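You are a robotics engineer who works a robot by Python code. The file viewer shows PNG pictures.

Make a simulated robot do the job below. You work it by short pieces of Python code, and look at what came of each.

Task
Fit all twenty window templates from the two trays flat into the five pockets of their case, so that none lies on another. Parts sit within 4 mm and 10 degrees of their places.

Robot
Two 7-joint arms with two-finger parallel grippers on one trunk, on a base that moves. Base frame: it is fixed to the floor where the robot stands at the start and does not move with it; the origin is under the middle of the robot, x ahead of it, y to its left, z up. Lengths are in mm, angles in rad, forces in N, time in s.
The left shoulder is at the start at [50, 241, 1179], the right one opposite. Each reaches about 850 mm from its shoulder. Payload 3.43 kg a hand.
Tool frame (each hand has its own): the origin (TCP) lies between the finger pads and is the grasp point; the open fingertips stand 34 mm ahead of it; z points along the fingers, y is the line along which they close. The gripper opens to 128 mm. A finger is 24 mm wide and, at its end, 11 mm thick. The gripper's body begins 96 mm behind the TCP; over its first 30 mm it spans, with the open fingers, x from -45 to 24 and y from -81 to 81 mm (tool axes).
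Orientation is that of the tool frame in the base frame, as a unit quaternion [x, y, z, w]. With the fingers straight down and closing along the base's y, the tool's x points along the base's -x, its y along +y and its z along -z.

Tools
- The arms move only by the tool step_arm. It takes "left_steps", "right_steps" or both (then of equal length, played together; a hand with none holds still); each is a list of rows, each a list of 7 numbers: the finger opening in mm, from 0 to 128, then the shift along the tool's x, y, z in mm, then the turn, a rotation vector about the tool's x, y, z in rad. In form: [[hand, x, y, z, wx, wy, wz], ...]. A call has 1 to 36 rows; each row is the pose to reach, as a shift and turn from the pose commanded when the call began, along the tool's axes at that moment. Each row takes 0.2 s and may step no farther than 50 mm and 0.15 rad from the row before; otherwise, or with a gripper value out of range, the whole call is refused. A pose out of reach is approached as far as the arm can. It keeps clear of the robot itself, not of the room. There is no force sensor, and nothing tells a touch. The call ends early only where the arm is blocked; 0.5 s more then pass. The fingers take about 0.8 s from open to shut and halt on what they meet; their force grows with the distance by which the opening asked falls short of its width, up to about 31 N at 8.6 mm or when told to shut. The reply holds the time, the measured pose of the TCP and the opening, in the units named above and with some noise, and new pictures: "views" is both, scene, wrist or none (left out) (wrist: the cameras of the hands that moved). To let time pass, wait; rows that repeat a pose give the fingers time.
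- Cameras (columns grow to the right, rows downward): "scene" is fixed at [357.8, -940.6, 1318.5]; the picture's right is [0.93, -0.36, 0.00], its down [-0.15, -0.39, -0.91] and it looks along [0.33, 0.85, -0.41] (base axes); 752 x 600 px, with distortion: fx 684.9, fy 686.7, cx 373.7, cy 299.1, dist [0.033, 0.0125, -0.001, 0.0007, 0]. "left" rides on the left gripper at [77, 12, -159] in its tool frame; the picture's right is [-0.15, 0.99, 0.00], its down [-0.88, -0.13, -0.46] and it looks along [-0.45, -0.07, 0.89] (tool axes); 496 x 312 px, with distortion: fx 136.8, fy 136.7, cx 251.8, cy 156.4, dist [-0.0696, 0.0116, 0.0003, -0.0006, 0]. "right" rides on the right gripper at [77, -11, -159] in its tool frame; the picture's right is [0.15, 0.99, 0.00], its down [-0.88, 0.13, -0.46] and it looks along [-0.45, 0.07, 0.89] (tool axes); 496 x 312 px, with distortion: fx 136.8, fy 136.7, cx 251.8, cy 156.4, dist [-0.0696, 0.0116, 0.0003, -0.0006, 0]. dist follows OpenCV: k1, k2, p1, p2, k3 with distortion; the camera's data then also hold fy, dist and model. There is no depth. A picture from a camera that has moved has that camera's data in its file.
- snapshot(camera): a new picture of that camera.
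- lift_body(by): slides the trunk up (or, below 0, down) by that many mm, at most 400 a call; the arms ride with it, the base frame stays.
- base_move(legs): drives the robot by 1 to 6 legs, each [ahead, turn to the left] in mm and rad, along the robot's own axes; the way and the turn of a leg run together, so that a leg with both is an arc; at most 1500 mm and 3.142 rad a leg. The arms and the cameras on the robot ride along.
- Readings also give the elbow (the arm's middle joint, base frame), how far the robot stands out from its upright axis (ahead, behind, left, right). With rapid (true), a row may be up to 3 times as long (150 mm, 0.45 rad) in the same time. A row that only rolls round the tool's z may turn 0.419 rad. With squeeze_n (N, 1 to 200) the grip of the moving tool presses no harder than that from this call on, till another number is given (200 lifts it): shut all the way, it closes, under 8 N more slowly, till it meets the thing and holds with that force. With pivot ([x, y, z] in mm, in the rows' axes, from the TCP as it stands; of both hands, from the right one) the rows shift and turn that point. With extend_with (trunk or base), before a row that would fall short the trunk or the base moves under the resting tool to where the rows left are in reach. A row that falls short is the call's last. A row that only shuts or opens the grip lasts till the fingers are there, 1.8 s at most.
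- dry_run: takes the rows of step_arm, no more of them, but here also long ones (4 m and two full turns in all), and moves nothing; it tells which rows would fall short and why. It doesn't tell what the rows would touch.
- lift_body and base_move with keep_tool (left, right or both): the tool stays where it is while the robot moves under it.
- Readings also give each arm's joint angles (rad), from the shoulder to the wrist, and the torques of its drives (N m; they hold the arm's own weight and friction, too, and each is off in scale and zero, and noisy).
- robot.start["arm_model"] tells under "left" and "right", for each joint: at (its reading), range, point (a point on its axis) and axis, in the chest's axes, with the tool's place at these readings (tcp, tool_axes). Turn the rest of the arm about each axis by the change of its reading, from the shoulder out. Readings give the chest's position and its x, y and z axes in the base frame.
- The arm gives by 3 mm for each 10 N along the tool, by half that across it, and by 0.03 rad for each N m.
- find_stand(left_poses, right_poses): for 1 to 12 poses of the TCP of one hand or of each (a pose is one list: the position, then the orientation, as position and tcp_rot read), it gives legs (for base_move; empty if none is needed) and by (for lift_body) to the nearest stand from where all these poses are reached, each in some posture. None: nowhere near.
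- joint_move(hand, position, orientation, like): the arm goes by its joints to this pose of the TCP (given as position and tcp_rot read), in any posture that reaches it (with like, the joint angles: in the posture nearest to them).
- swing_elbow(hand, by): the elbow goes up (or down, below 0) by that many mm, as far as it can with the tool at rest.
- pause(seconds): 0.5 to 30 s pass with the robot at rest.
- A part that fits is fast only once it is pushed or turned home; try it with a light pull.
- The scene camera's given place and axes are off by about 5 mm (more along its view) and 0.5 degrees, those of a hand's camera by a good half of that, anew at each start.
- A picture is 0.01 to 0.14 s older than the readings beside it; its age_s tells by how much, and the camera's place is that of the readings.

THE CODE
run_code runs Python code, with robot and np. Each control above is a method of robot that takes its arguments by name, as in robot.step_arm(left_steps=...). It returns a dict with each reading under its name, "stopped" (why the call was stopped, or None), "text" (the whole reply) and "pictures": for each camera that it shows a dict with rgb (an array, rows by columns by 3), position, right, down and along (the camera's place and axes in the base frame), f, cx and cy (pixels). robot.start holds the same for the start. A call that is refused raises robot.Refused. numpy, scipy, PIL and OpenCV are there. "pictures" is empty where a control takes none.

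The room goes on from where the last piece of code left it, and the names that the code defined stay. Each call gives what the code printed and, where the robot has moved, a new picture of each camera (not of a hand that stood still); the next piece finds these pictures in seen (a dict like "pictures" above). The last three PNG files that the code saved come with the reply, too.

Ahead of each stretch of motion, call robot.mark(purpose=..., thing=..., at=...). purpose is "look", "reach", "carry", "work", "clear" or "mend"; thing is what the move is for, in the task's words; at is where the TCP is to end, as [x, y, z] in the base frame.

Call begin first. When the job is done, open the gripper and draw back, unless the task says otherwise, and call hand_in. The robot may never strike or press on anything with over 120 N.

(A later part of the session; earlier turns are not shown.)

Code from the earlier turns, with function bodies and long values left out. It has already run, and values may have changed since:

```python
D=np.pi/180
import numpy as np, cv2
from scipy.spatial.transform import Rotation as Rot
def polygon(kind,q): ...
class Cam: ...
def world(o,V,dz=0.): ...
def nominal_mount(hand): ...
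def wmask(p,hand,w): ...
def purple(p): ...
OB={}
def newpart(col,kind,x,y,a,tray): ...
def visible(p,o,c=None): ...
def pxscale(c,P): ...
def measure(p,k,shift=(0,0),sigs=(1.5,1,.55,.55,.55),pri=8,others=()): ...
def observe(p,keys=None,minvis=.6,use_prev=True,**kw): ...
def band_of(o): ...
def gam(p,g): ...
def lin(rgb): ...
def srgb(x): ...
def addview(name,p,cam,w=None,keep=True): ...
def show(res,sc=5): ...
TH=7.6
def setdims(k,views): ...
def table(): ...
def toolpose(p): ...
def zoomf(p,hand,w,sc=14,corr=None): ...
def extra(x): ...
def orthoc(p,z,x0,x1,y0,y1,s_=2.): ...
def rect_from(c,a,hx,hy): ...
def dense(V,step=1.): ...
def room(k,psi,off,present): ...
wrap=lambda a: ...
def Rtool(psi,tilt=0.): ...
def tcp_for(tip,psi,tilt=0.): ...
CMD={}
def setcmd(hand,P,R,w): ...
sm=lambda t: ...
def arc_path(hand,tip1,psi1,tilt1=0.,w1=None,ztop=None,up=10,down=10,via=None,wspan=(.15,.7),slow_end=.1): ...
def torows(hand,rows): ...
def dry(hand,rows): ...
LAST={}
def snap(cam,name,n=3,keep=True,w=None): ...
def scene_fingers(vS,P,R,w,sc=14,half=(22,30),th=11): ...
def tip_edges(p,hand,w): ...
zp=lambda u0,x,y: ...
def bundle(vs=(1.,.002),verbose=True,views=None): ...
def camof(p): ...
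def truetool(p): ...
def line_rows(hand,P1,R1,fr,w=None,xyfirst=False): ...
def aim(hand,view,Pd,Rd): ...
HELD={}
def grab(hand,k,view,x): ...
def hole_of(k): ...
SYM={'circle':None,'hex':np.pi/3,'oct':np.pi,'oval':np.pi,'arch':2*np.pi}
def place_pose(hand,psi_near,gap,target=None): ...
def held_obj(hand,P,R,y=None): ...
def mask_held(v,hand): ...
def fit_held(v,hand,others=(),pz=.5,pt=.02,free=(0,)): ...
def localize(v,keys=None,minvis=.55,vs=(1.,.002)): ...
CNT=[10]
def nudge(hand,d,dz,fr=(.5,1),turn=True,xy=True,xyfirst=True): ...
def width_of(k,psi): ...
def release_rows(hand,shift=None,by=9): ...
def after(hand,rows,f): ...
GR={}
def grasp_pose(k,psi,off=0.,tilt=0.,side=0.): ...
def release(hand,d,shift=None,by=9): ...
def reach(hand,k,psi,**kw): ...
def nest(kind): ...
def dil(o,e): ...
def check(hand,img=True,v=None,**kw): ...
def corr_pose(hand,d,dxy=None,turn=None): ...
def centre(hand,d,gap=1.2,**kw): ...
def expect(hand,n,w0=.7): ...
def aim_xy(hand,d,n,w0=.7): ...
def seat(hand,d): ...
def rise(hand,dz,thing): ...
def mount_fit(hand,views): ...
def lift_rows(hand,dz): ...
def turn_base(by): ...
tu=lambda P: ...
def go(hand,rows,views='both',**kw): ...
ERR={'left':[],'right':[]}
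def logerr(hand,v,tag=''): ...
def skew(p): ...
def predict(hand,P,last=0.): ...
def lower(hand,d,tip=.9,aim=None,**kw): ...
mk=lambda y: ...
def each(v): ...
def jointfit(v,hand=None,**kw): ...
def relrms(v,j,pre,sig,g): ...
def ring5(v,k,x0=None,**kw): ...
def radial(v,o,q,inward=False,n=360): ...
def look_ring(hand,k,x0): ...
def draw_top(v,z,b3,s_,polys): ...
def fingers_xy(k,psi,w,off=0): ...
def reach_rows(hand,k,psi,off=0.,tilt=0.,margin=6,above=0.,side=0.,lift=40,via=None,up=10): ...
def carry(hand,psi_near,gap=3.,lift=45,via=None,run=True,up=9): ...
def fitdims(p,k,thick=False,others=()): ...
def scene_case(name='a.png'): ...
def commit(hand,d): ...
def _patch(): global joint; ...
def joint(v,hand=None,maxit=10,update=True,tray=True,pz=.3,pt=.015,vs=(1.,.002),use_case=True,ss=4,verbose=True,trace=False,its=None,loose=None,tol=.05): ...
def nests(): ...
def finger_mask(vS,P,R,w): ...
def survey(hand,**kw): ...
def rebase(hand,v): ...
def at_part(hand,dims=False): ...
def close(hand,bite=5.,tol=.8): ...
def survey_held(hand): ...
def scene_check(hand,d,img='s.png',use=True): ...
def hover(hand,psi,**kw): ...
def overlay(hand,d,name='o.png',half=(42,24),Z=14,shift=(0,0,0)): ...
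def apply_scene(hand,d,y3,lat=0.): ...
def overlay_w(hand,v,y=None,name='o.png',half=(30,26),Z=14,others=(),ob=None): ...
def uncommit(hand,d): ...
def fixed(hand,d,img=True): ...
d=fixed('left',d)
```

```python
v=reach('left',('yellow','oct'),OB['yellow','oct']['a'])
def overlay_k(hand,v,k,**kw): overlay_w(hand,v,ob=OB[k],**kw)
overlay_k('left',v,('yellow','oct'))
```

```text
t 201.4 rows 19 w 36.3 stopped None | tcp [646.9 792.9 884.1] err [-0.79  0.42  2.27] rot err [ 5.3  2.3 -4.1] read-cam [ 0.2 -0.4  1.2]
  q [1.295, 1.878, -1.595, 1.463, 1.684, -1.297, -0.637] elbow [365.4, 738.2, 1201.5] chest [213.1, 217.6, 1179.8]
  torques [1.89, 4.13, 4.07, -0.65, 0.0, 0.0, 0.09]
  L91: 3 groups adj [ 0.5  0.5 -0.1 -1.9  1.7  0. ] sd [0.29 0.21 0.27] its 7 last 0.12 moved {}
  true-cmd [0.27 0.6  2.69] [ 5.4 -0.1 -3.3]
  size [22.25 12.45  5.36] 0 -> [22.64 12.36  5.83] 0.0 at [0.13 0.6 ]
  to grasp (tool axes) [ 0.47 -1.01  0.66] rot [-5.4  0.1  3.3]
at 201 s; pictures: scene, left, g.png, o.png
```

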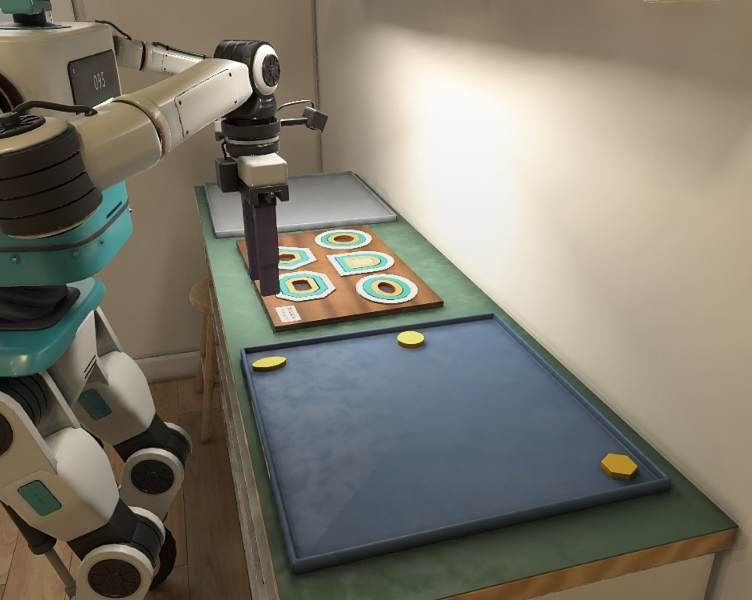

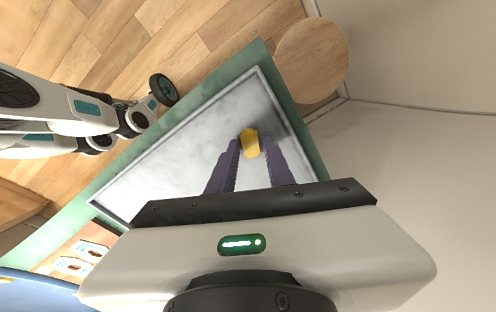

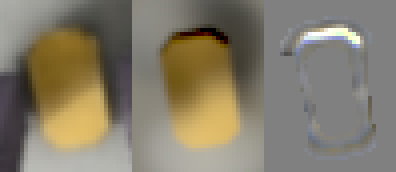

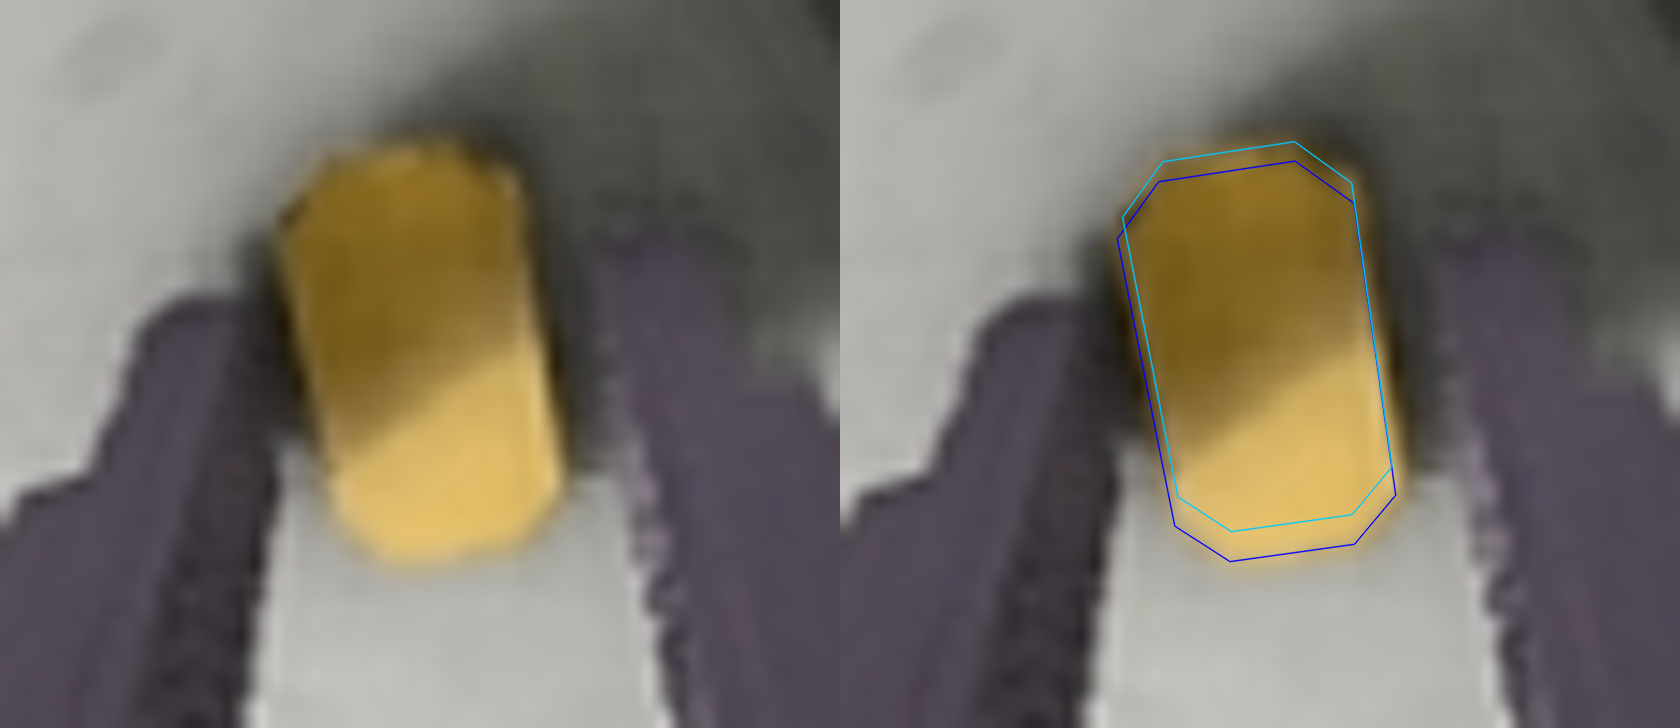

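```python
v=close('left'); print(HELD['left']); overlay_w('left',v)
```

```text
t 202.3 rows 1 w 25.2 stopped None | tcp [646.7 793.  884.1] err [-0.99  0.52  2.27] rot err [ 5.3  2.3 -4. ] read-cam [ 0.2 -0.5  1.3]
  q [1.295, 1.878, -1.595, 1.463, 1.684, -1.297, -0.637] elbow [363.0, 740.1, 1199.9] chest [213.1, 217.6, 1179.8]
  torques [2.49, 3.55, 4.19, -0.81, 0.03, -0.1, 0.04]
  L92: 2 groups adj [ 0.7  0.2 -0.3 -0.4  1.4 -0.5] sd [0.35 0.23 0.26] its 7 last 0.07 moved {}
  true-cmd [-0.27  1.19  2.65] [ 5.8  1.4 -2.9]
in hand [-0.42 -1.39 31.01] tips below top 2.98
  width 25.1 read 25.2 part moved [0. 0.]
{'k': ('yellow', 'oct'), 'p': array([-0.41627084, -1.38694268, 31.01423288]), 'R': array([[-0.99996347,  0.00751404,  0.00407518],
       [ 0.00753181,  0.99996212,  0.00436304],
       [-0.00404224,  0.00439357, -0.99998218]])}
at 202 s; pictures: scene, left, o.png
```

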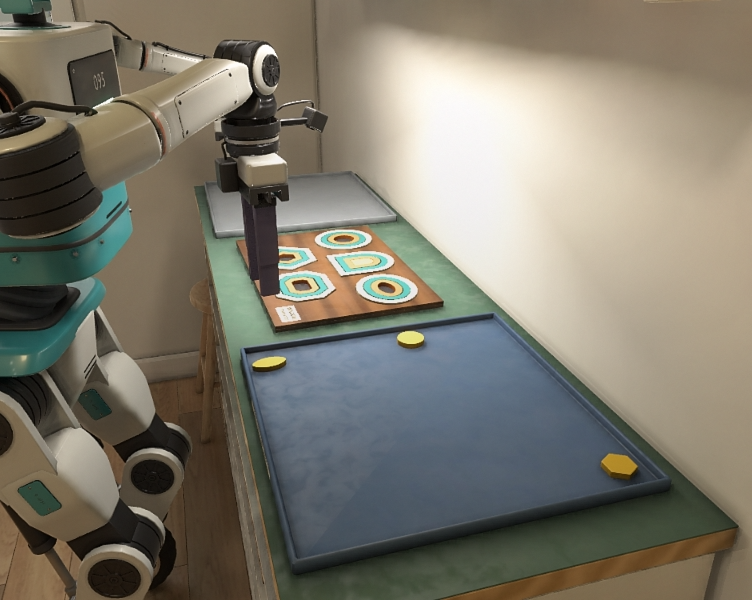

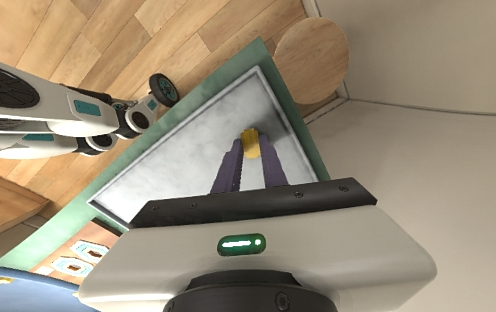

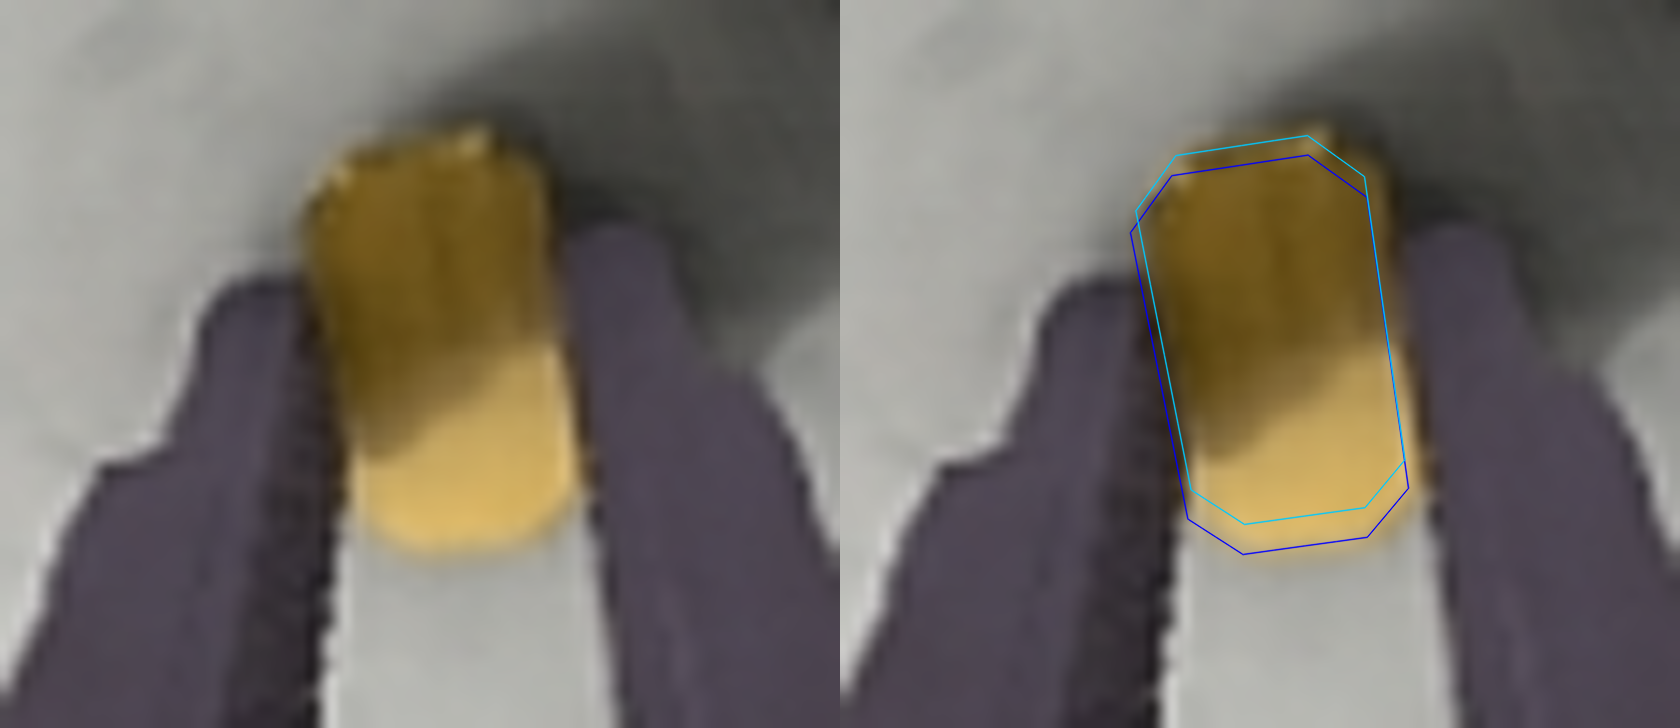

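```python
H=HELD['left']; H['p']=np.array([-.25,.15,31.0]); H['R']=np.diag([-1.,1,-1])
def hover_fixed(hand,psi,**kw):
    if carry(hand,psi,**kw) is None: return None
    d=check(hand,img=False,pz=.5); d0=d; d=fixed(hand,d); scene_check(hand,d,use=False); return d
d=hover_fixed('left',-93*D,gap=2.5)
```

```text
t 206.7 rows 20 w 25.2 stopped None | tcp [623.2 110.  895.2] err [ 0.6  -0.67  0.58] rot err [ 3.2  1.7 -1.8] read-cam [-0.5 -1.1  1.2]
  q [1.372, 0.307, -1.496, 1.695, 1.386, -1.609, 0.082] elbow [639.8, 409.8, 1123.7] chest [214.4, 216.8, 1183.7]
  torques [19.1, -0.18, 4.42, 1.22, 0.02, -0.04, 0.07]
  L93: 5 groups adj [-0.6  0.2 -0.5 -0.2  1.2  2. ] sd [0.05 0.04 0.04] its 10 last 0.1 moved {('teal', 'oval'): [-0.3, -0.03, -0.16], ('teal', 'hex'): [-0.02, -0.63, 0.63], ('orange', 'hex'): [-0.19, -0.21, -10.44], ('teal', 'oct'): [-0.15, 0.66, 2.88], ('cream', 'arch'): [-0.56, -0.68, -1.71], ('teal', 'arch'): [-0.31, 0.1, 0.49], ('yellow', 'arch'): [0.24, -0.36, -1.53], 'case': [-0.37, -0.16, 0.39]}
  to hole [0.33 0.69] (pocket [1.21 0.14]) turn 6.3 mrad; bottom 1.80 over rim; tips 6.39; part tilt [-5.  0.] slip [-0.125  0.063  0.025 -0.005  0.002 -0.079] [57s]
  true-cmd [ 0.22 -0.55  1.1 ] [ 2.6 -0.2 -3.1]
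  FIXED to hole [0.39 0.56] (pocket [1.26 0.01]) turn 1.1; bottom 1.82; tips 6.39
  scene: nest [ 0.35 -0.08] held lateral 0.18 lower by -0.13 sd [0.23 0.07] n 1702.0
at 207 s; pictures: scene, left, o.png, s.png
```

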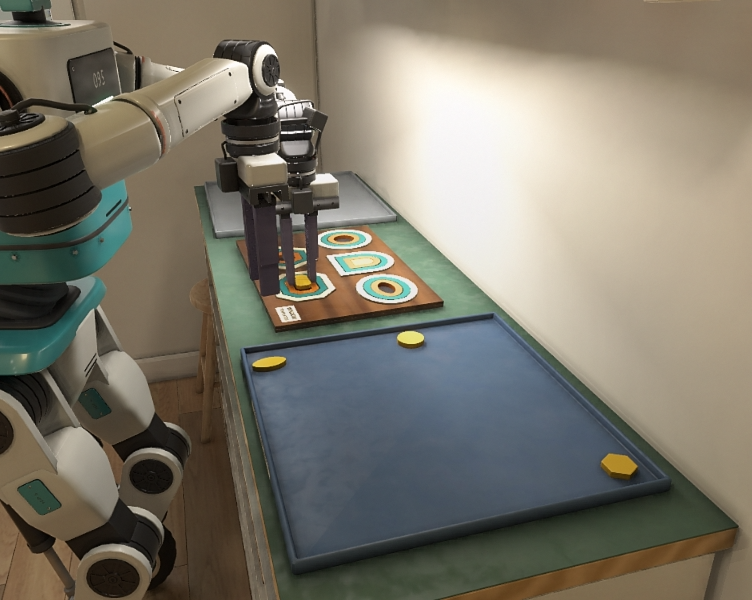

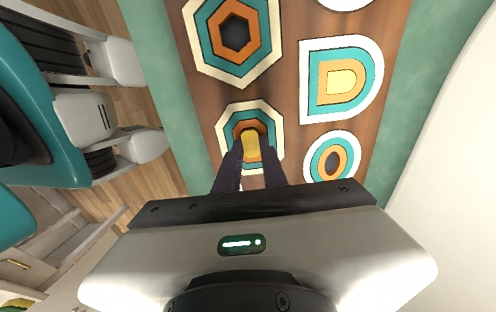

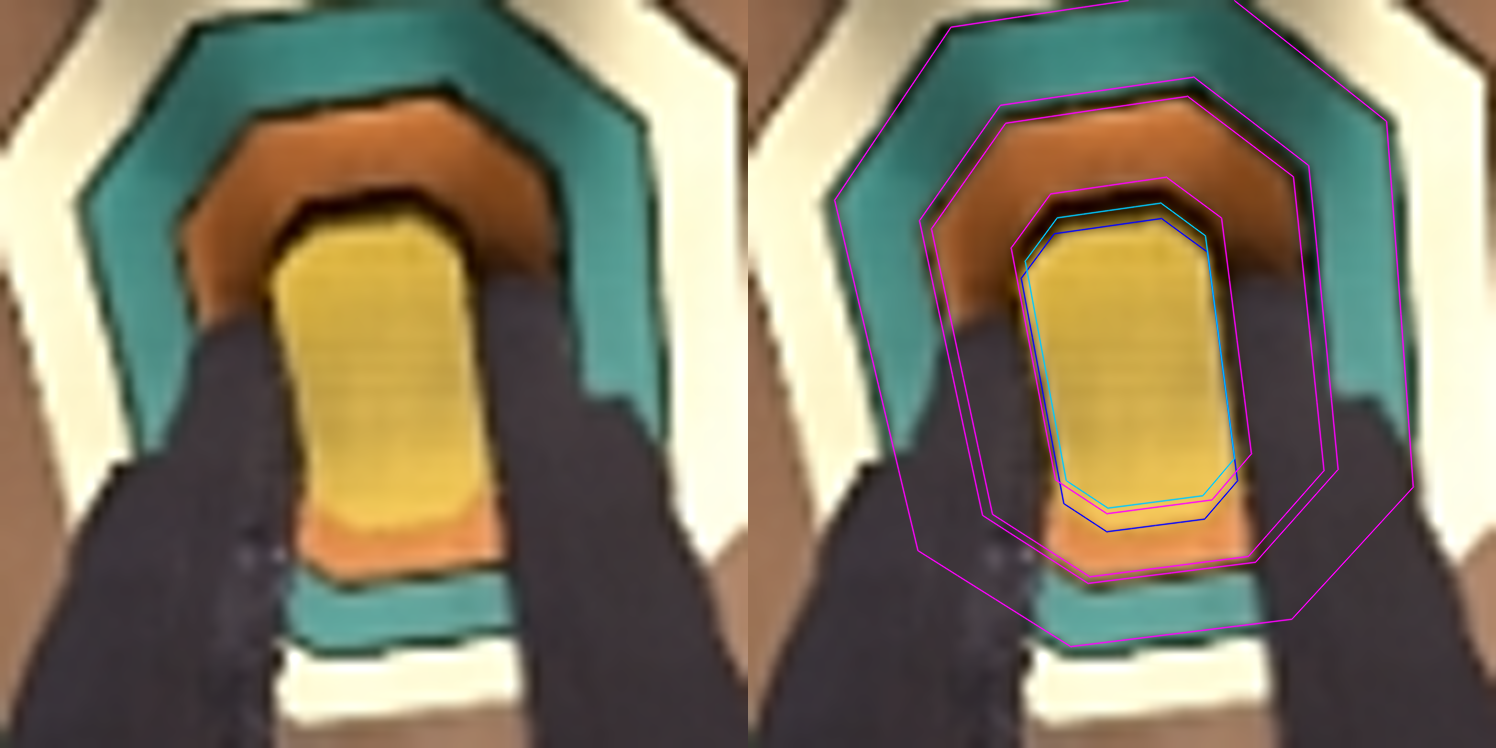

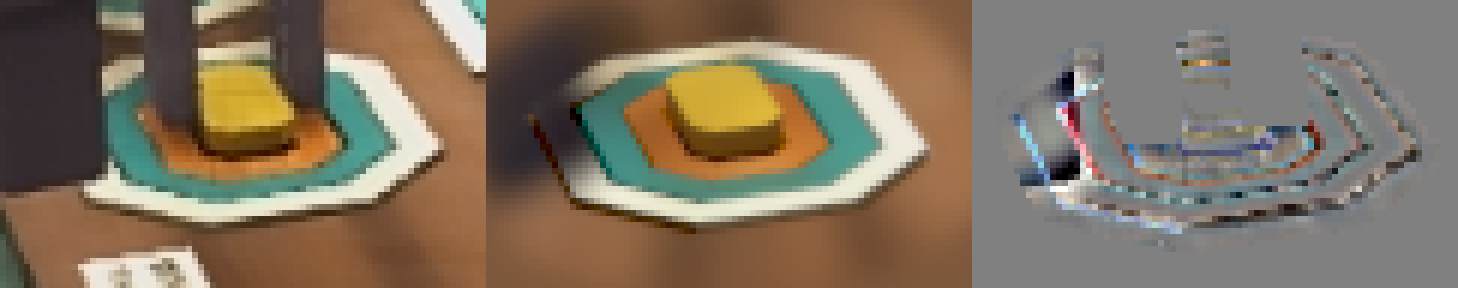

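```python
print(predict('left',CMD['left']['P'],last=.3), ERR['left'][-1][1])
d=lower('left',d,tip=1.0,dxy=np.array([.35,.25]),turn=False); d=fixed('left',d); _=scene_check('left',d,use=False)
```

```text
[ 0.29083665 -0.34748806  1.33954037] [ 0.21967362 -0.55488267  1.09775348]
  shift [0.35 0.25 0.  ] -5.63
t 207.5 rows 2 w 25.2 stopped None | tcp [621.9 110.5 889.6] err [-1.02 -0.4   0.59] rot err [ 2.6  3.5 -1.6] read-cam [ 1.  -1.   1.1]
  q [1.361, 0.309, -1.503, 1.695, 1.375, -1.6, 0.082] elbow [641.4, 409.0, 1121.4] chest [214.4, 216.8, 1183.7]
  torques [18.92, -0.14, 4.3, 1.13, -0.04, -0.02, 0.05]
  L94: 5 groups adj [-0.1  0.3 -0.2  0.2  2.1  2.4] sd [0.05 0.05 0.04] its 10 last 0.1 moved {('cream', 'oct'): [-0.34, 0.06, 0.22], ('orange', 'oct'): [-0.2, -0.47, 2.8], 'case': [-0.53, 0.15, -0.79]}
  to hole [ 0.58 -0.35] (pocket [ 1.66 -0.43]) turn 5.4 mrad; bottom -4.03 over rim; tips 0.55; part tilt [-8. -1.] slip [ 0.26   0.208  0.007 -0.002  0.005  0.062] [55s]
  true-cmd [-0.72 -0.6   0.89] [ 2.3  0.6 -2.8]
  FIXED to hole [ 0.8 -0.1] (pocket [ 1.88 -0.18]) turn 3.6; bottom -4.02; tips 0.55
  scene: nest [ 0.52 -0.16] held lateral 0.66 lower by 0.17 sd [0.17 0.07] n 1615.0
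at 208 s; pictures: scene, left, h.png, o.png, s.png
```

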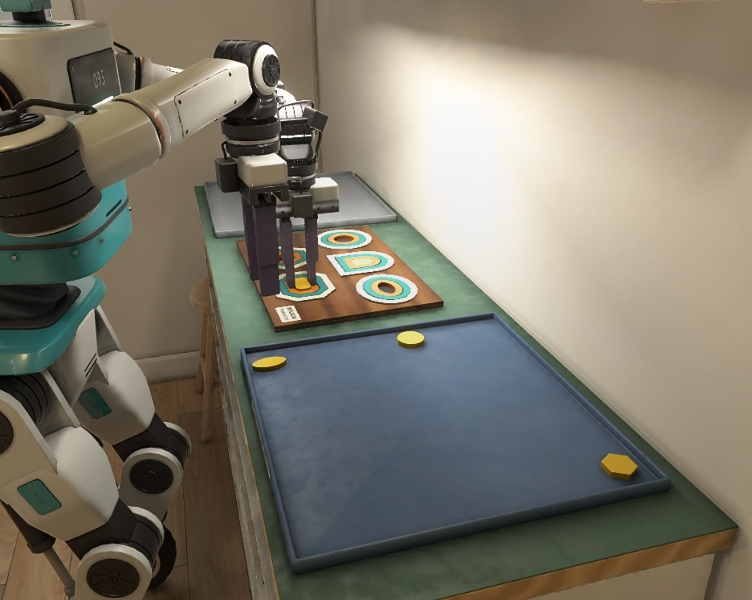

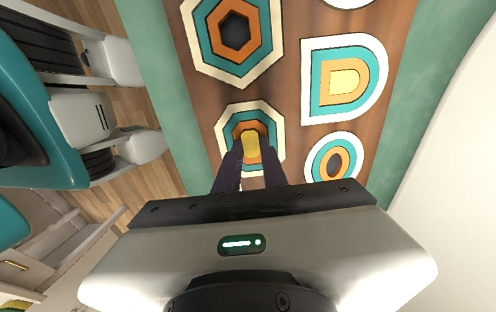

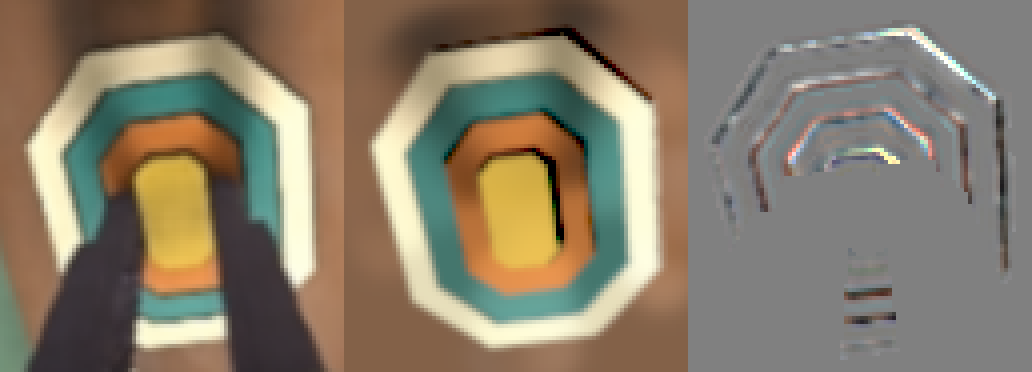

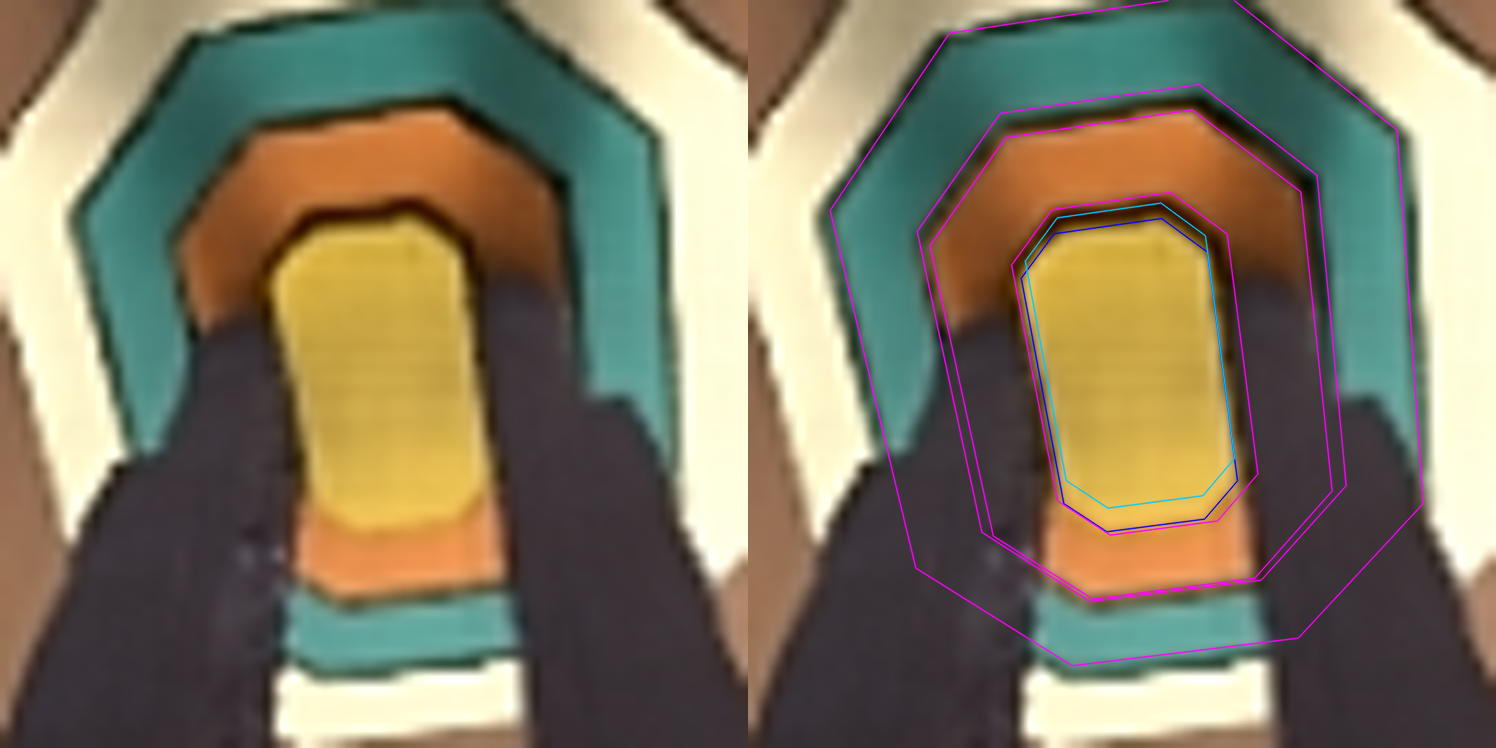

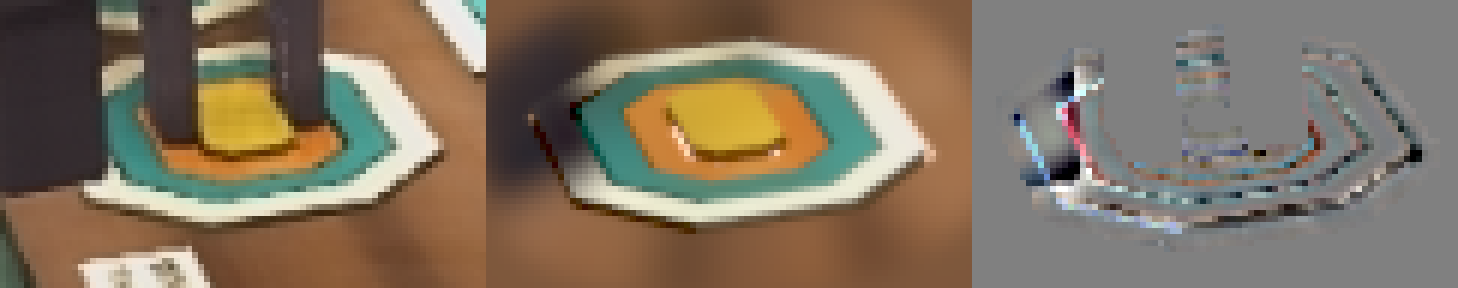

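```python
release('left',d,shift=np.array([1.0,0,.2]),by=8); scene_case()
rows=arc_path('left',[622,407,965.],-60*D,0.,w1=60.,ztop=965,up=14,down=0); t=dry('left',rows); print(t,len(rows))
```

```text
t 208.5 rows 2 w 33.1 stopped None
  q [1.361, 0.309, -1.503, 1.689, 1.375, -1.6, 0.077] elbow [639.4, 412.2, 1121.9] chest [214.4, 216.8, 1183.7]
  torques [19.18, -0.4, 4.45, 1.06, 0.04, -0.08, 0.04]
every row is in reach 12
at 209 s; pictures: scene, left, a.png
```

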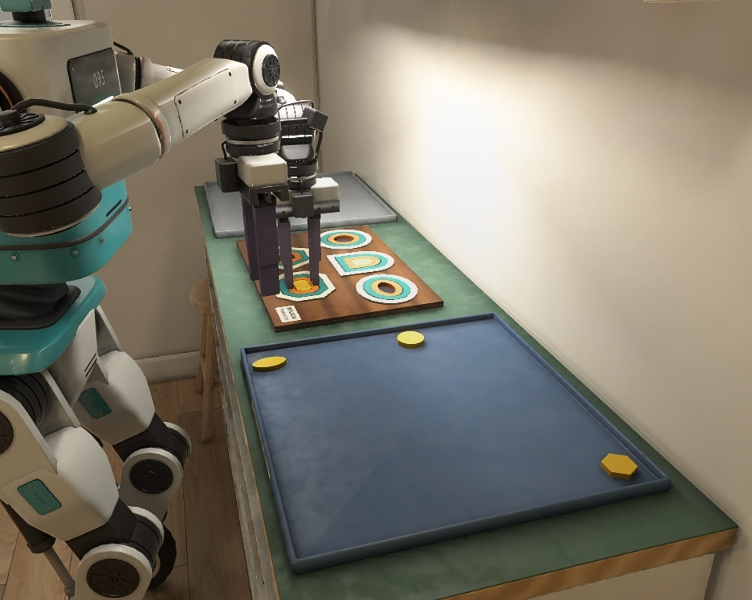

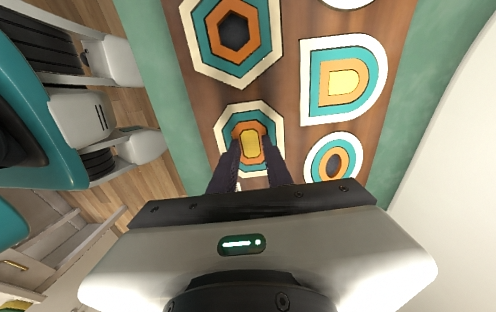

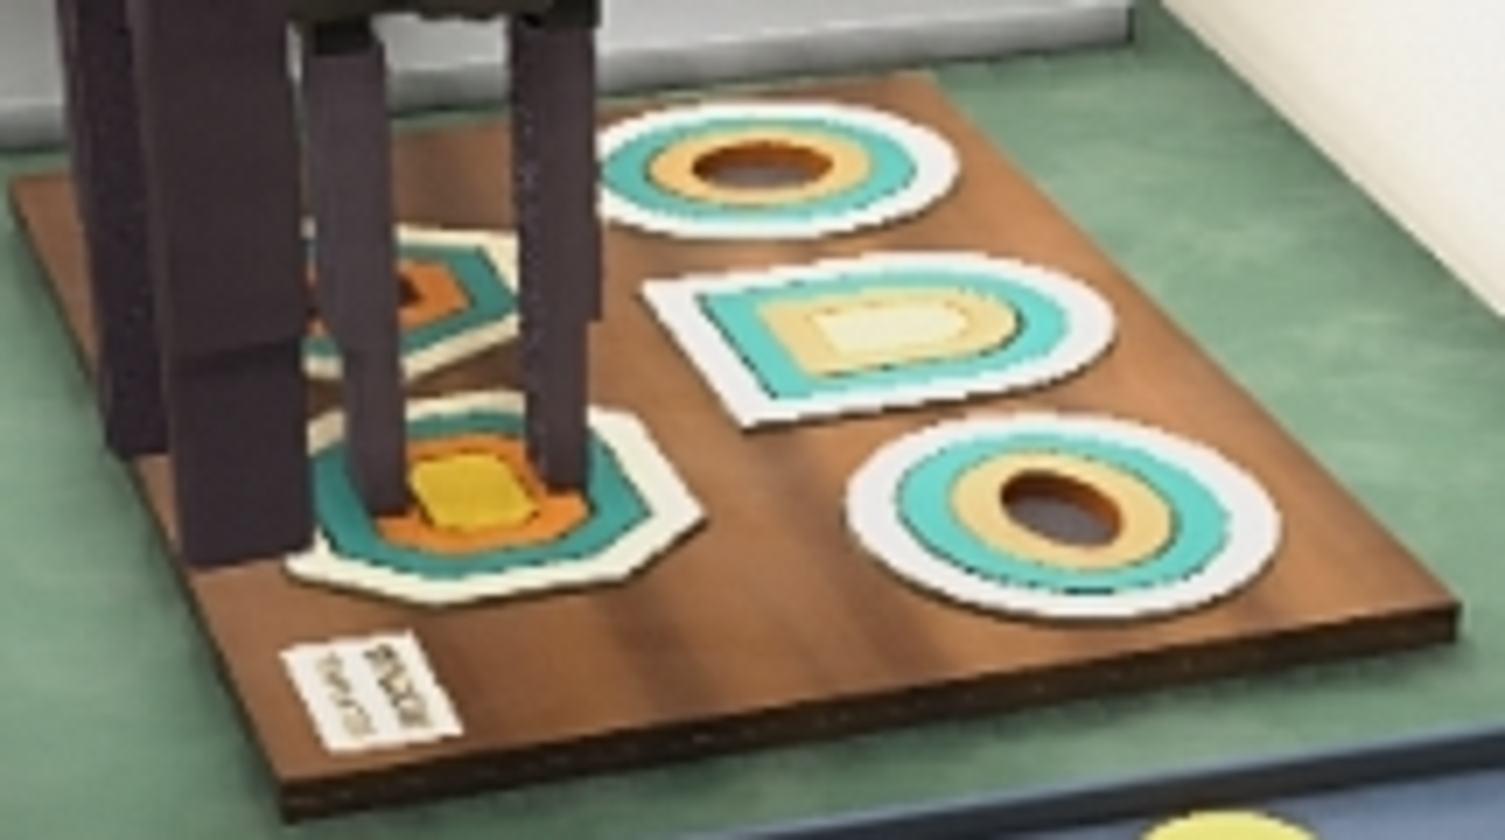

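```python
rows=arc_path('left',[622,407,965.],CMD['left']['psi'],0.,w1=90.,ztop=965,up=14,down=0); t=dry('left',rows); print(t,len(rows))
robot.mark(purpose='clear',thing='yellow oct window template',at=[float(x) for x in rows[-1][1]])
go('left',rows)
v,J=survey('left'); nests()
v2,J=survey('right',use_case=False); logerr('right',v2)
pres=[k for k,o in OB.items() if o.get('grp') in('R','L') and not o.get('held')]; print(pres)
a=OB['yellow','oval']['a']/D; print(a,np.round(room(('yellow','oval'),(a-180)*D,0,pres),1))
```

```text
every row is in reach 12
t 211.3 rows 12 w 90.0 stopped None | tcp [ 619.6  408.8 1000.5] err [-2.38  1.82  1.52] rot err [1.2 0.3 2. ] read-cam [-0.6  0.2  0.4]
  q [1.449, 1.333, -1.223, 2.286, 1.702, -1.765, -0.333] elbow [515.7, 684.8, 1174.0] chest [214.8, 216.8, 1181.0]
  torques [10.33, 0.36, 3.54, -1.1, -0.03, -0.19, 0.07]
  L95: 2 groups adj [ 0.8 -0.6  0.4 -1.1 -0.6  1.2] sd [0.2  0.18 0.25] its 10 last 0.15 moved {('orange', 'hex'): [0.22, -0.31, 2.45]}
circle [('cream', [0.16, 0.6], None), ('teal', [0.53, 0.41], None), ('orange', [1.09, 0.86], None)]
oval [('cream', [-0.32, 0.26], 0.0), ('teal', [0.71, 1.07], 0.6), ('orange', [0.41, 0.81], 0.3)]
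hex [('cream', [-1.26, -0.5], -0.2), ('teal', [-0.59, -1.12], 0.1), ('orange', [0.02, -0.87], 0.3)]
oct [('cream', [-0.87, 0.31], -0.2), ('teal', [-0.61, 1.43], -0.1), ('orange', [-1.07, 0.08], 0.2), ('yellow', [-0.88, 0.18], 0.0)]
arch [('cream', [-0.2, -0.52], -0.0), ('teal', [0.61, -1.39], 0.0), ('orange', [-0.24, -0.14], -0.0), ('yellow', [-0.34, -0.5], -0.2)]
  R96: 4 groups adj [ 0.6  0.3 -0.4  0.6  0.6  2.5] sd [0.08 0.08 0.08] its 10 last 0.09 moved {('teal', 'hex'): [-0.2, 0.36, 2.91], ('orange', 'hex'): [-0.1, 0.45, 3.55], ('teal', 'oct'): [0.18, -0.8, -0.79], ('yellow', 'oct'): [0.04, 0.17, 26.62], ('yellow', 'oval'): [-0.39, -0.12, 1.21]}
  true-cmd [-0.31 -0.06  0.97] [-0.5 -1.2 -1.7]
[('yellow', 'oval'), ('yellow', 'circle'), ('yellow', 'hex')]
1.5360540523673178 [25.3 99.  25.3]
at 211 s; pictures: scene, left
```

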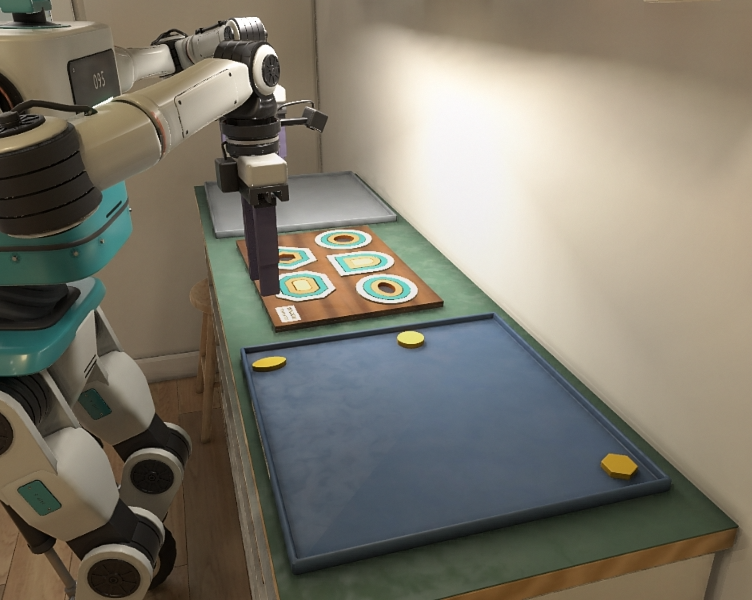

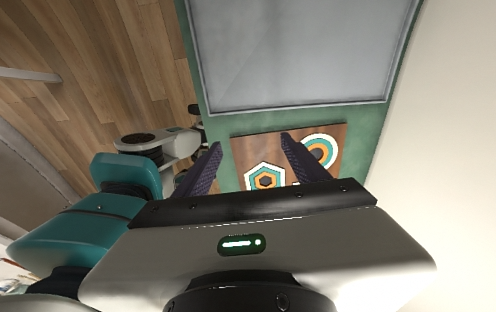

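```python
DEPTH=3.7
v=reach('right',('yellow','oval'),OB['yellow','oval']['a']-180*D,up=0,lift=20,margin=5.5); overlay_k('right',v,('yellow','oval'))
```

```text
t 213.0 rows 7 w 35.8 stopped None | tcp [ 508.3 -124.5  882.6] err [-1.66  0.31 -0.46] rot err [-0.8 -1.7 -0.4] read-cam [ 0.9 -0.3  0.1]
  q [1.347, 0.991, -1.513, 2.084, -1.742, 1.515, 0.749] elbow [278.1, -319.7, 1136.0] chest [214.1, 217.0, 1178.2]
  torques [9.15, 1.22, 6.05, 1.68, -0.06, -0.2, -0.1]
  R97: 1 groups adj [ 0.  -2.  -0.3  2.1  0.   0.1] sd [0.46 0.5  0.77] its 7 last 0.13 moved {}
  true-cmd [ 0.56  0.67 -1.24] [-0.5 -3.7 -0.5]
  size [23.58 12.67 38.1 ] 0 -> [21.57 12.45] 0.0 at [1.63 0.17]
  to grasp (tool axes) [-0.98  0.76 -2.14] rot [0.5 3.7 0.5]
at 213 s; pictures: scene, right, g.png, o.png
```

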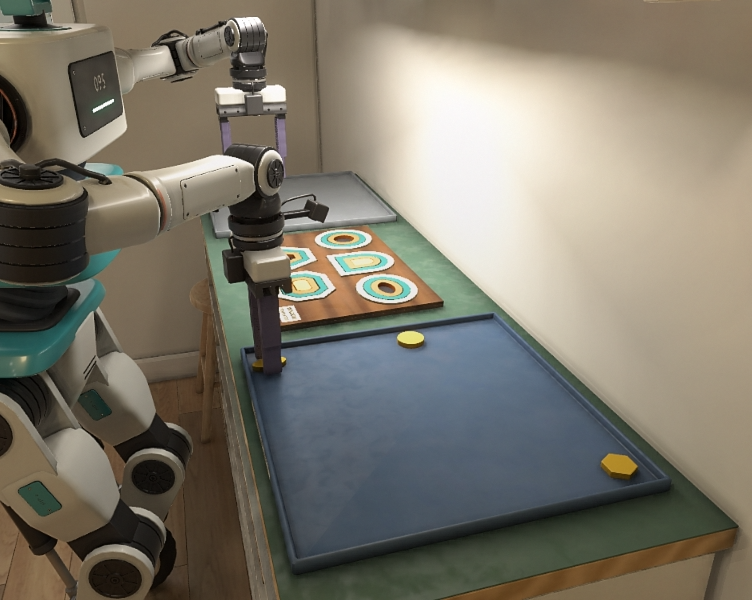

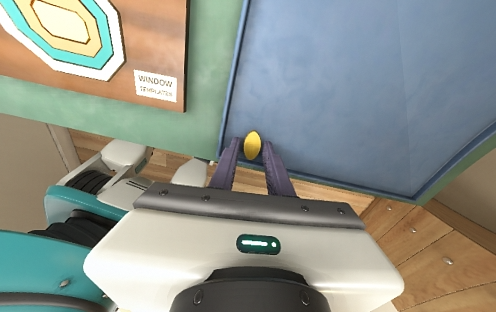

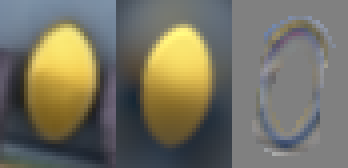

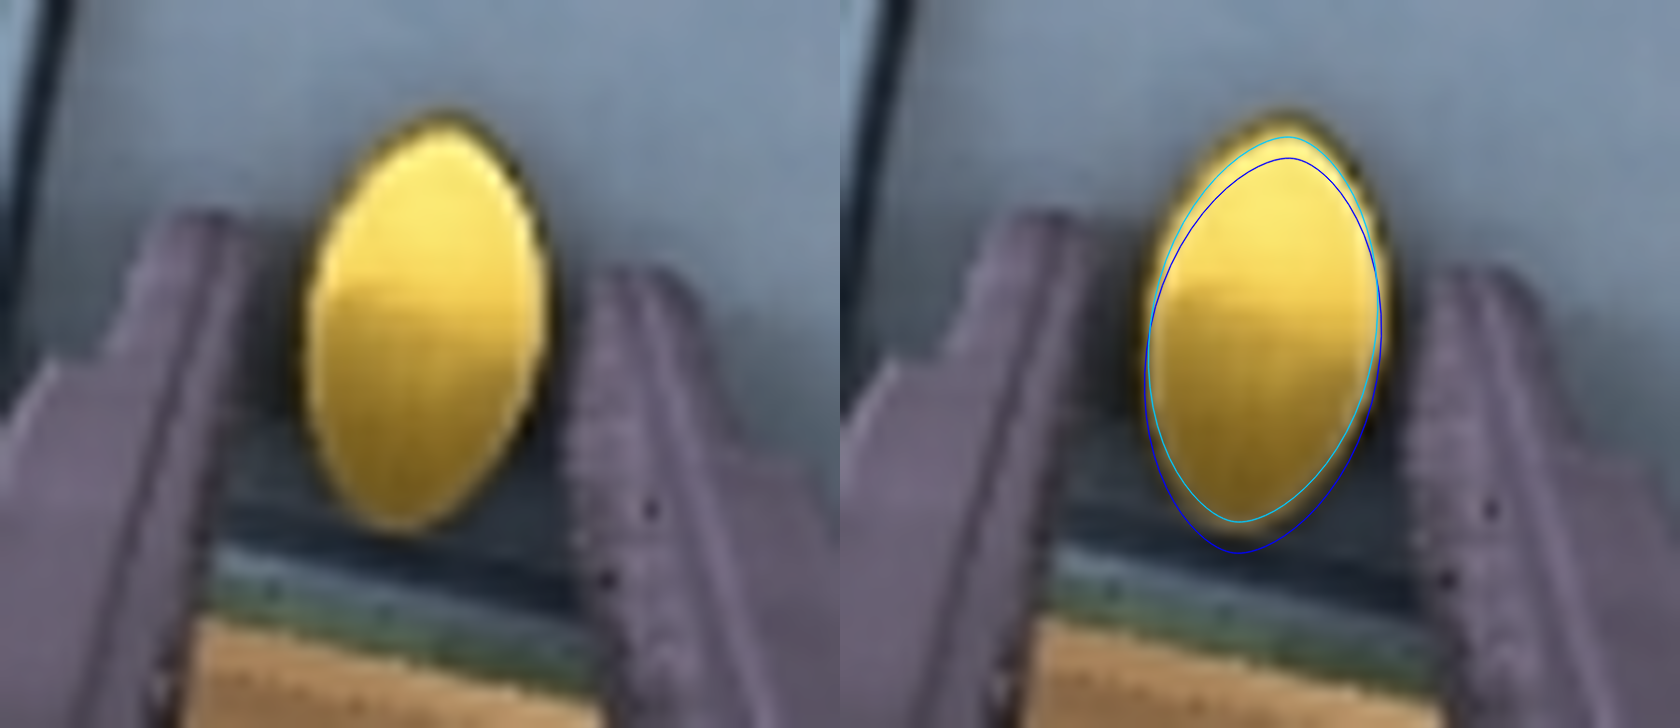

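```python
k=('yellow','oval'); OB[k]['held']=True
try:
    v,J=survey('right'); logerr('right',v)
finally: OB[k]['held']=False
P,R=truetool(v); Pw,Rw=grasp_pose(k,GR['right']['psi'],0,0,0); print((R.T@(Pw-P)).round(2),P)
overlay_k('right',v,k)
```

```text
R98: 0 groups adj [0. 0. 0. 0. 0. 0.] sd [1. 1. 1.] its 4 last 0.0 moved {}
  true-cmd [-1.66  0.31 -0.46] [-0.8 -1.7 -0.4]
[ 1.25  0.46 -1.35] [ 508.29528839 -124.45354341  882.58321648]
at 213 s; pictures: o.png
```

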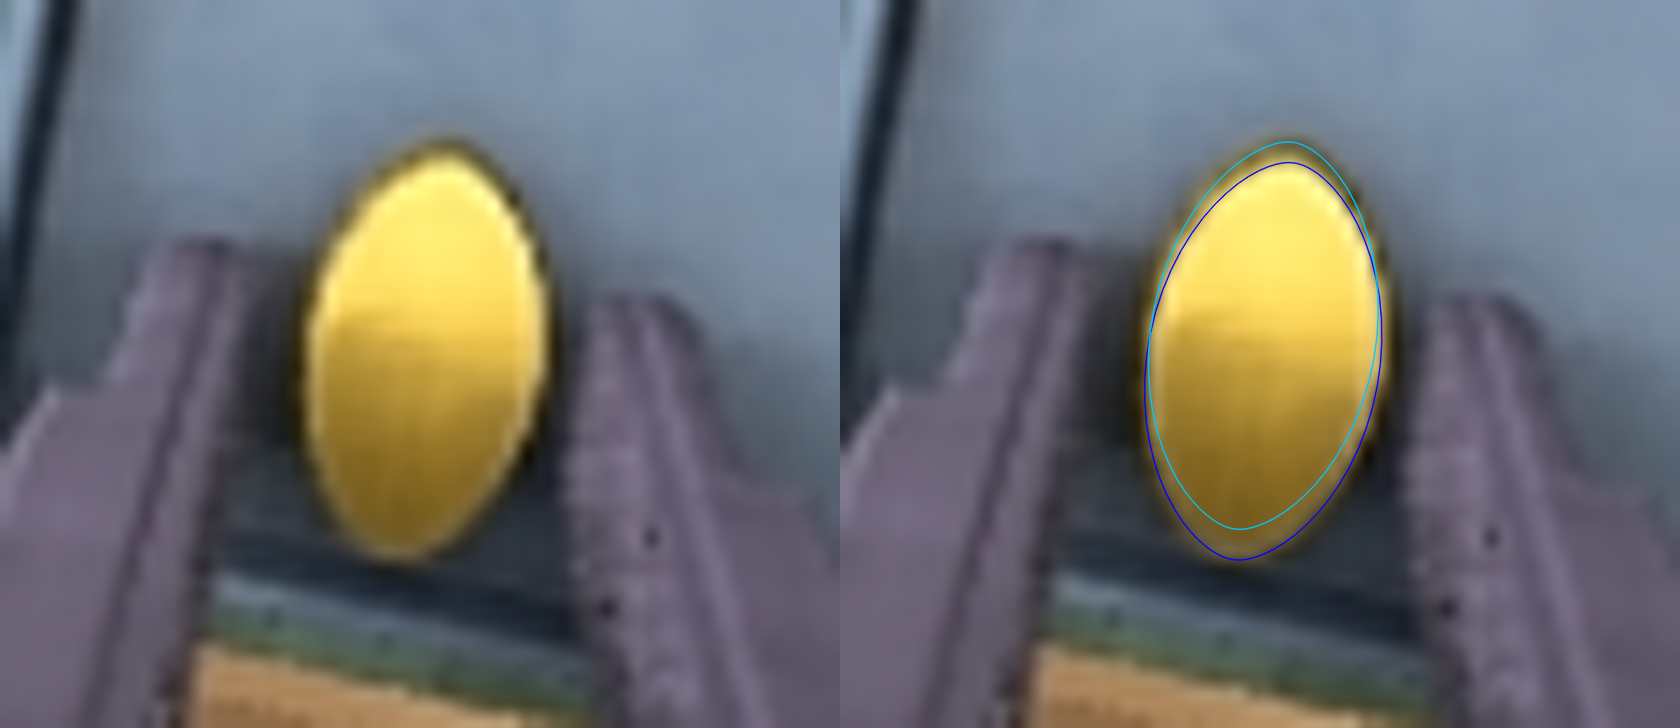

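```python
from scipy.ndimage import map_coordinates, gaussian_filter
from scipy.optimize import least_squares
def edgefit(hand,v,ymask=True,apply=True):
    """in-hand pose of a solid yellow part from the bright-to-dark edge of its top"""
    c=camof(v); P,R=truetool(v); I=v['rgb'].astype(float); L=gaussian_filter(I[...,0]*.5+I[...,1]*.5,.4); H=HELD[hand]; k=H['k']; y=np.zeros(6)
    def outline(y):
        ob=held_obj(hand,P,R,y); pl=dense(polygon(ob['kind'],ob['out']),.7); return world(ob,pl),ob
    for it in range(4):
        X,ob=outline(y); U=c.proj(X); T=np.roll(U,-1,0)-np.roll(U,1,0); N=np.c_[T[:,1],-T[:,0]]; N/=np.linalg.norm(N,axis=1)[:,None]+1e-9
        if ((U-U.mean(0))*N).sum()<0: N=-N
        s=np.arange(-2,2.01,.1); Q=U[:,None]+s[None,:,None]*N[:,None]; pr=map_coordinates(L,[Q[...,1],Q[...,0]],order=3,mode='nearest'); g=-np.gradient(pr,s,axis=1)
        g=g*np.exp(-s**2/(2*2.5**2)); i=g.argmax(1); wt=g.max(1)/np.maximum(pr[np.arange(len(i)),np.maximum(i-10,0)],5); ok=(i>2)&(i<len(s)-3)&(wt>.15); E=U+s[i][:,None]*N
        def res(x):
            y_=y.copy(); y_[[0,1,3]]=x[:3]; return np.r_[(((c.proj(outline(y_)[0])-E)*N).sum(1)+x[3])[ok]/.25,x[2]/.05]
        r=least_squares(res,np.r_[y[[0,1,3]],0],loss='soft_l1',x_scale=[1,1,.05,1]); y[[0,1,3]]=r.x[:3]
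    print('  edge fit: shift',y[:2].round(2),'turn',round(y[3]*1e3,1),'dil px',r.x[3].round(2),'n',ok.sum(),'of',len(ok),'rms px',(np.sqrt(np.mean(r.fun**2))*.25).round(2))
    if apply: commit(hand,dict(J=dict(y=y))); print('  in hand',H['p'].round(2))
    return y
def rawsnap(hand):
    CNT[0]+=1; v=snap(hand,hand[0].upper()+str(CNT[0]),keep=False); v['adj']=np.zeros(6); return v
def close_raw(hand,e,bite=5.):
    g=GR[hand]; k=g['k']; c=CMD[hand]; w=width_of(k,g['psi']); rows=[]; P=c['P']
    if e is not None: P=P+e; rows+=line_rows(hand,P,c['R'],[1],w=min(c['w'],w+7))
    go(hand,rows+line_rows(hand,P,c['R'],[1],w=w-bite),views='wrist'); v=rawsnap(hand); logerr(hand,v)
    grab(hand,k,v,np.r_[OB[k]['p'][:2],OB[k]['a']]); OB[k]['held']=True; print('  width',round(w,1),'read',LAST['r'][hand+'_width']); return v
print(v['adj'],(Pw-P).round(2))
v=close_raw('right',(Pw-P)*.8); edgefit('right',v); overlay_w('right',v)
```

```text
[0. 0. 0. 0. 0. 0.] [ 1.25 -0.42  1.35]
t 213.7 rows 2 w 23.9 stopped None | tcp [ 509.4 -124.4  884.8] err [-1.61  0.67  0.71] rot err [ 1.1 -0.7  0.6] read-cam [ 2.5 -0.2 -1.6]
  q [1.349, 0.988, -1.511, 2.079, -1.74, 1.518, 0.747] elbow [281.2, -317.9, 1138.6] chest [214.1, 217.0, 1178.2]
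  torques [9.84, 0.74, 6.35, 1.34, 0.07, -0.12, -0.08]
  true-cmd [-1.61  0.67  0.71] [ 1.1 -0.7  0.6]
in hand [ 0.16  0.48 31.2 ] tips below top 2.8
  width 25.3 read 23.9
  edge fit: shift [-1.22 -0.43] turn -2.6 dil px -0.02 n 140 of 140 rms px 0.31
  in hand [-1.06  0.05 31.2 ]
at 214 s; pictures: scene, right, o.png
```

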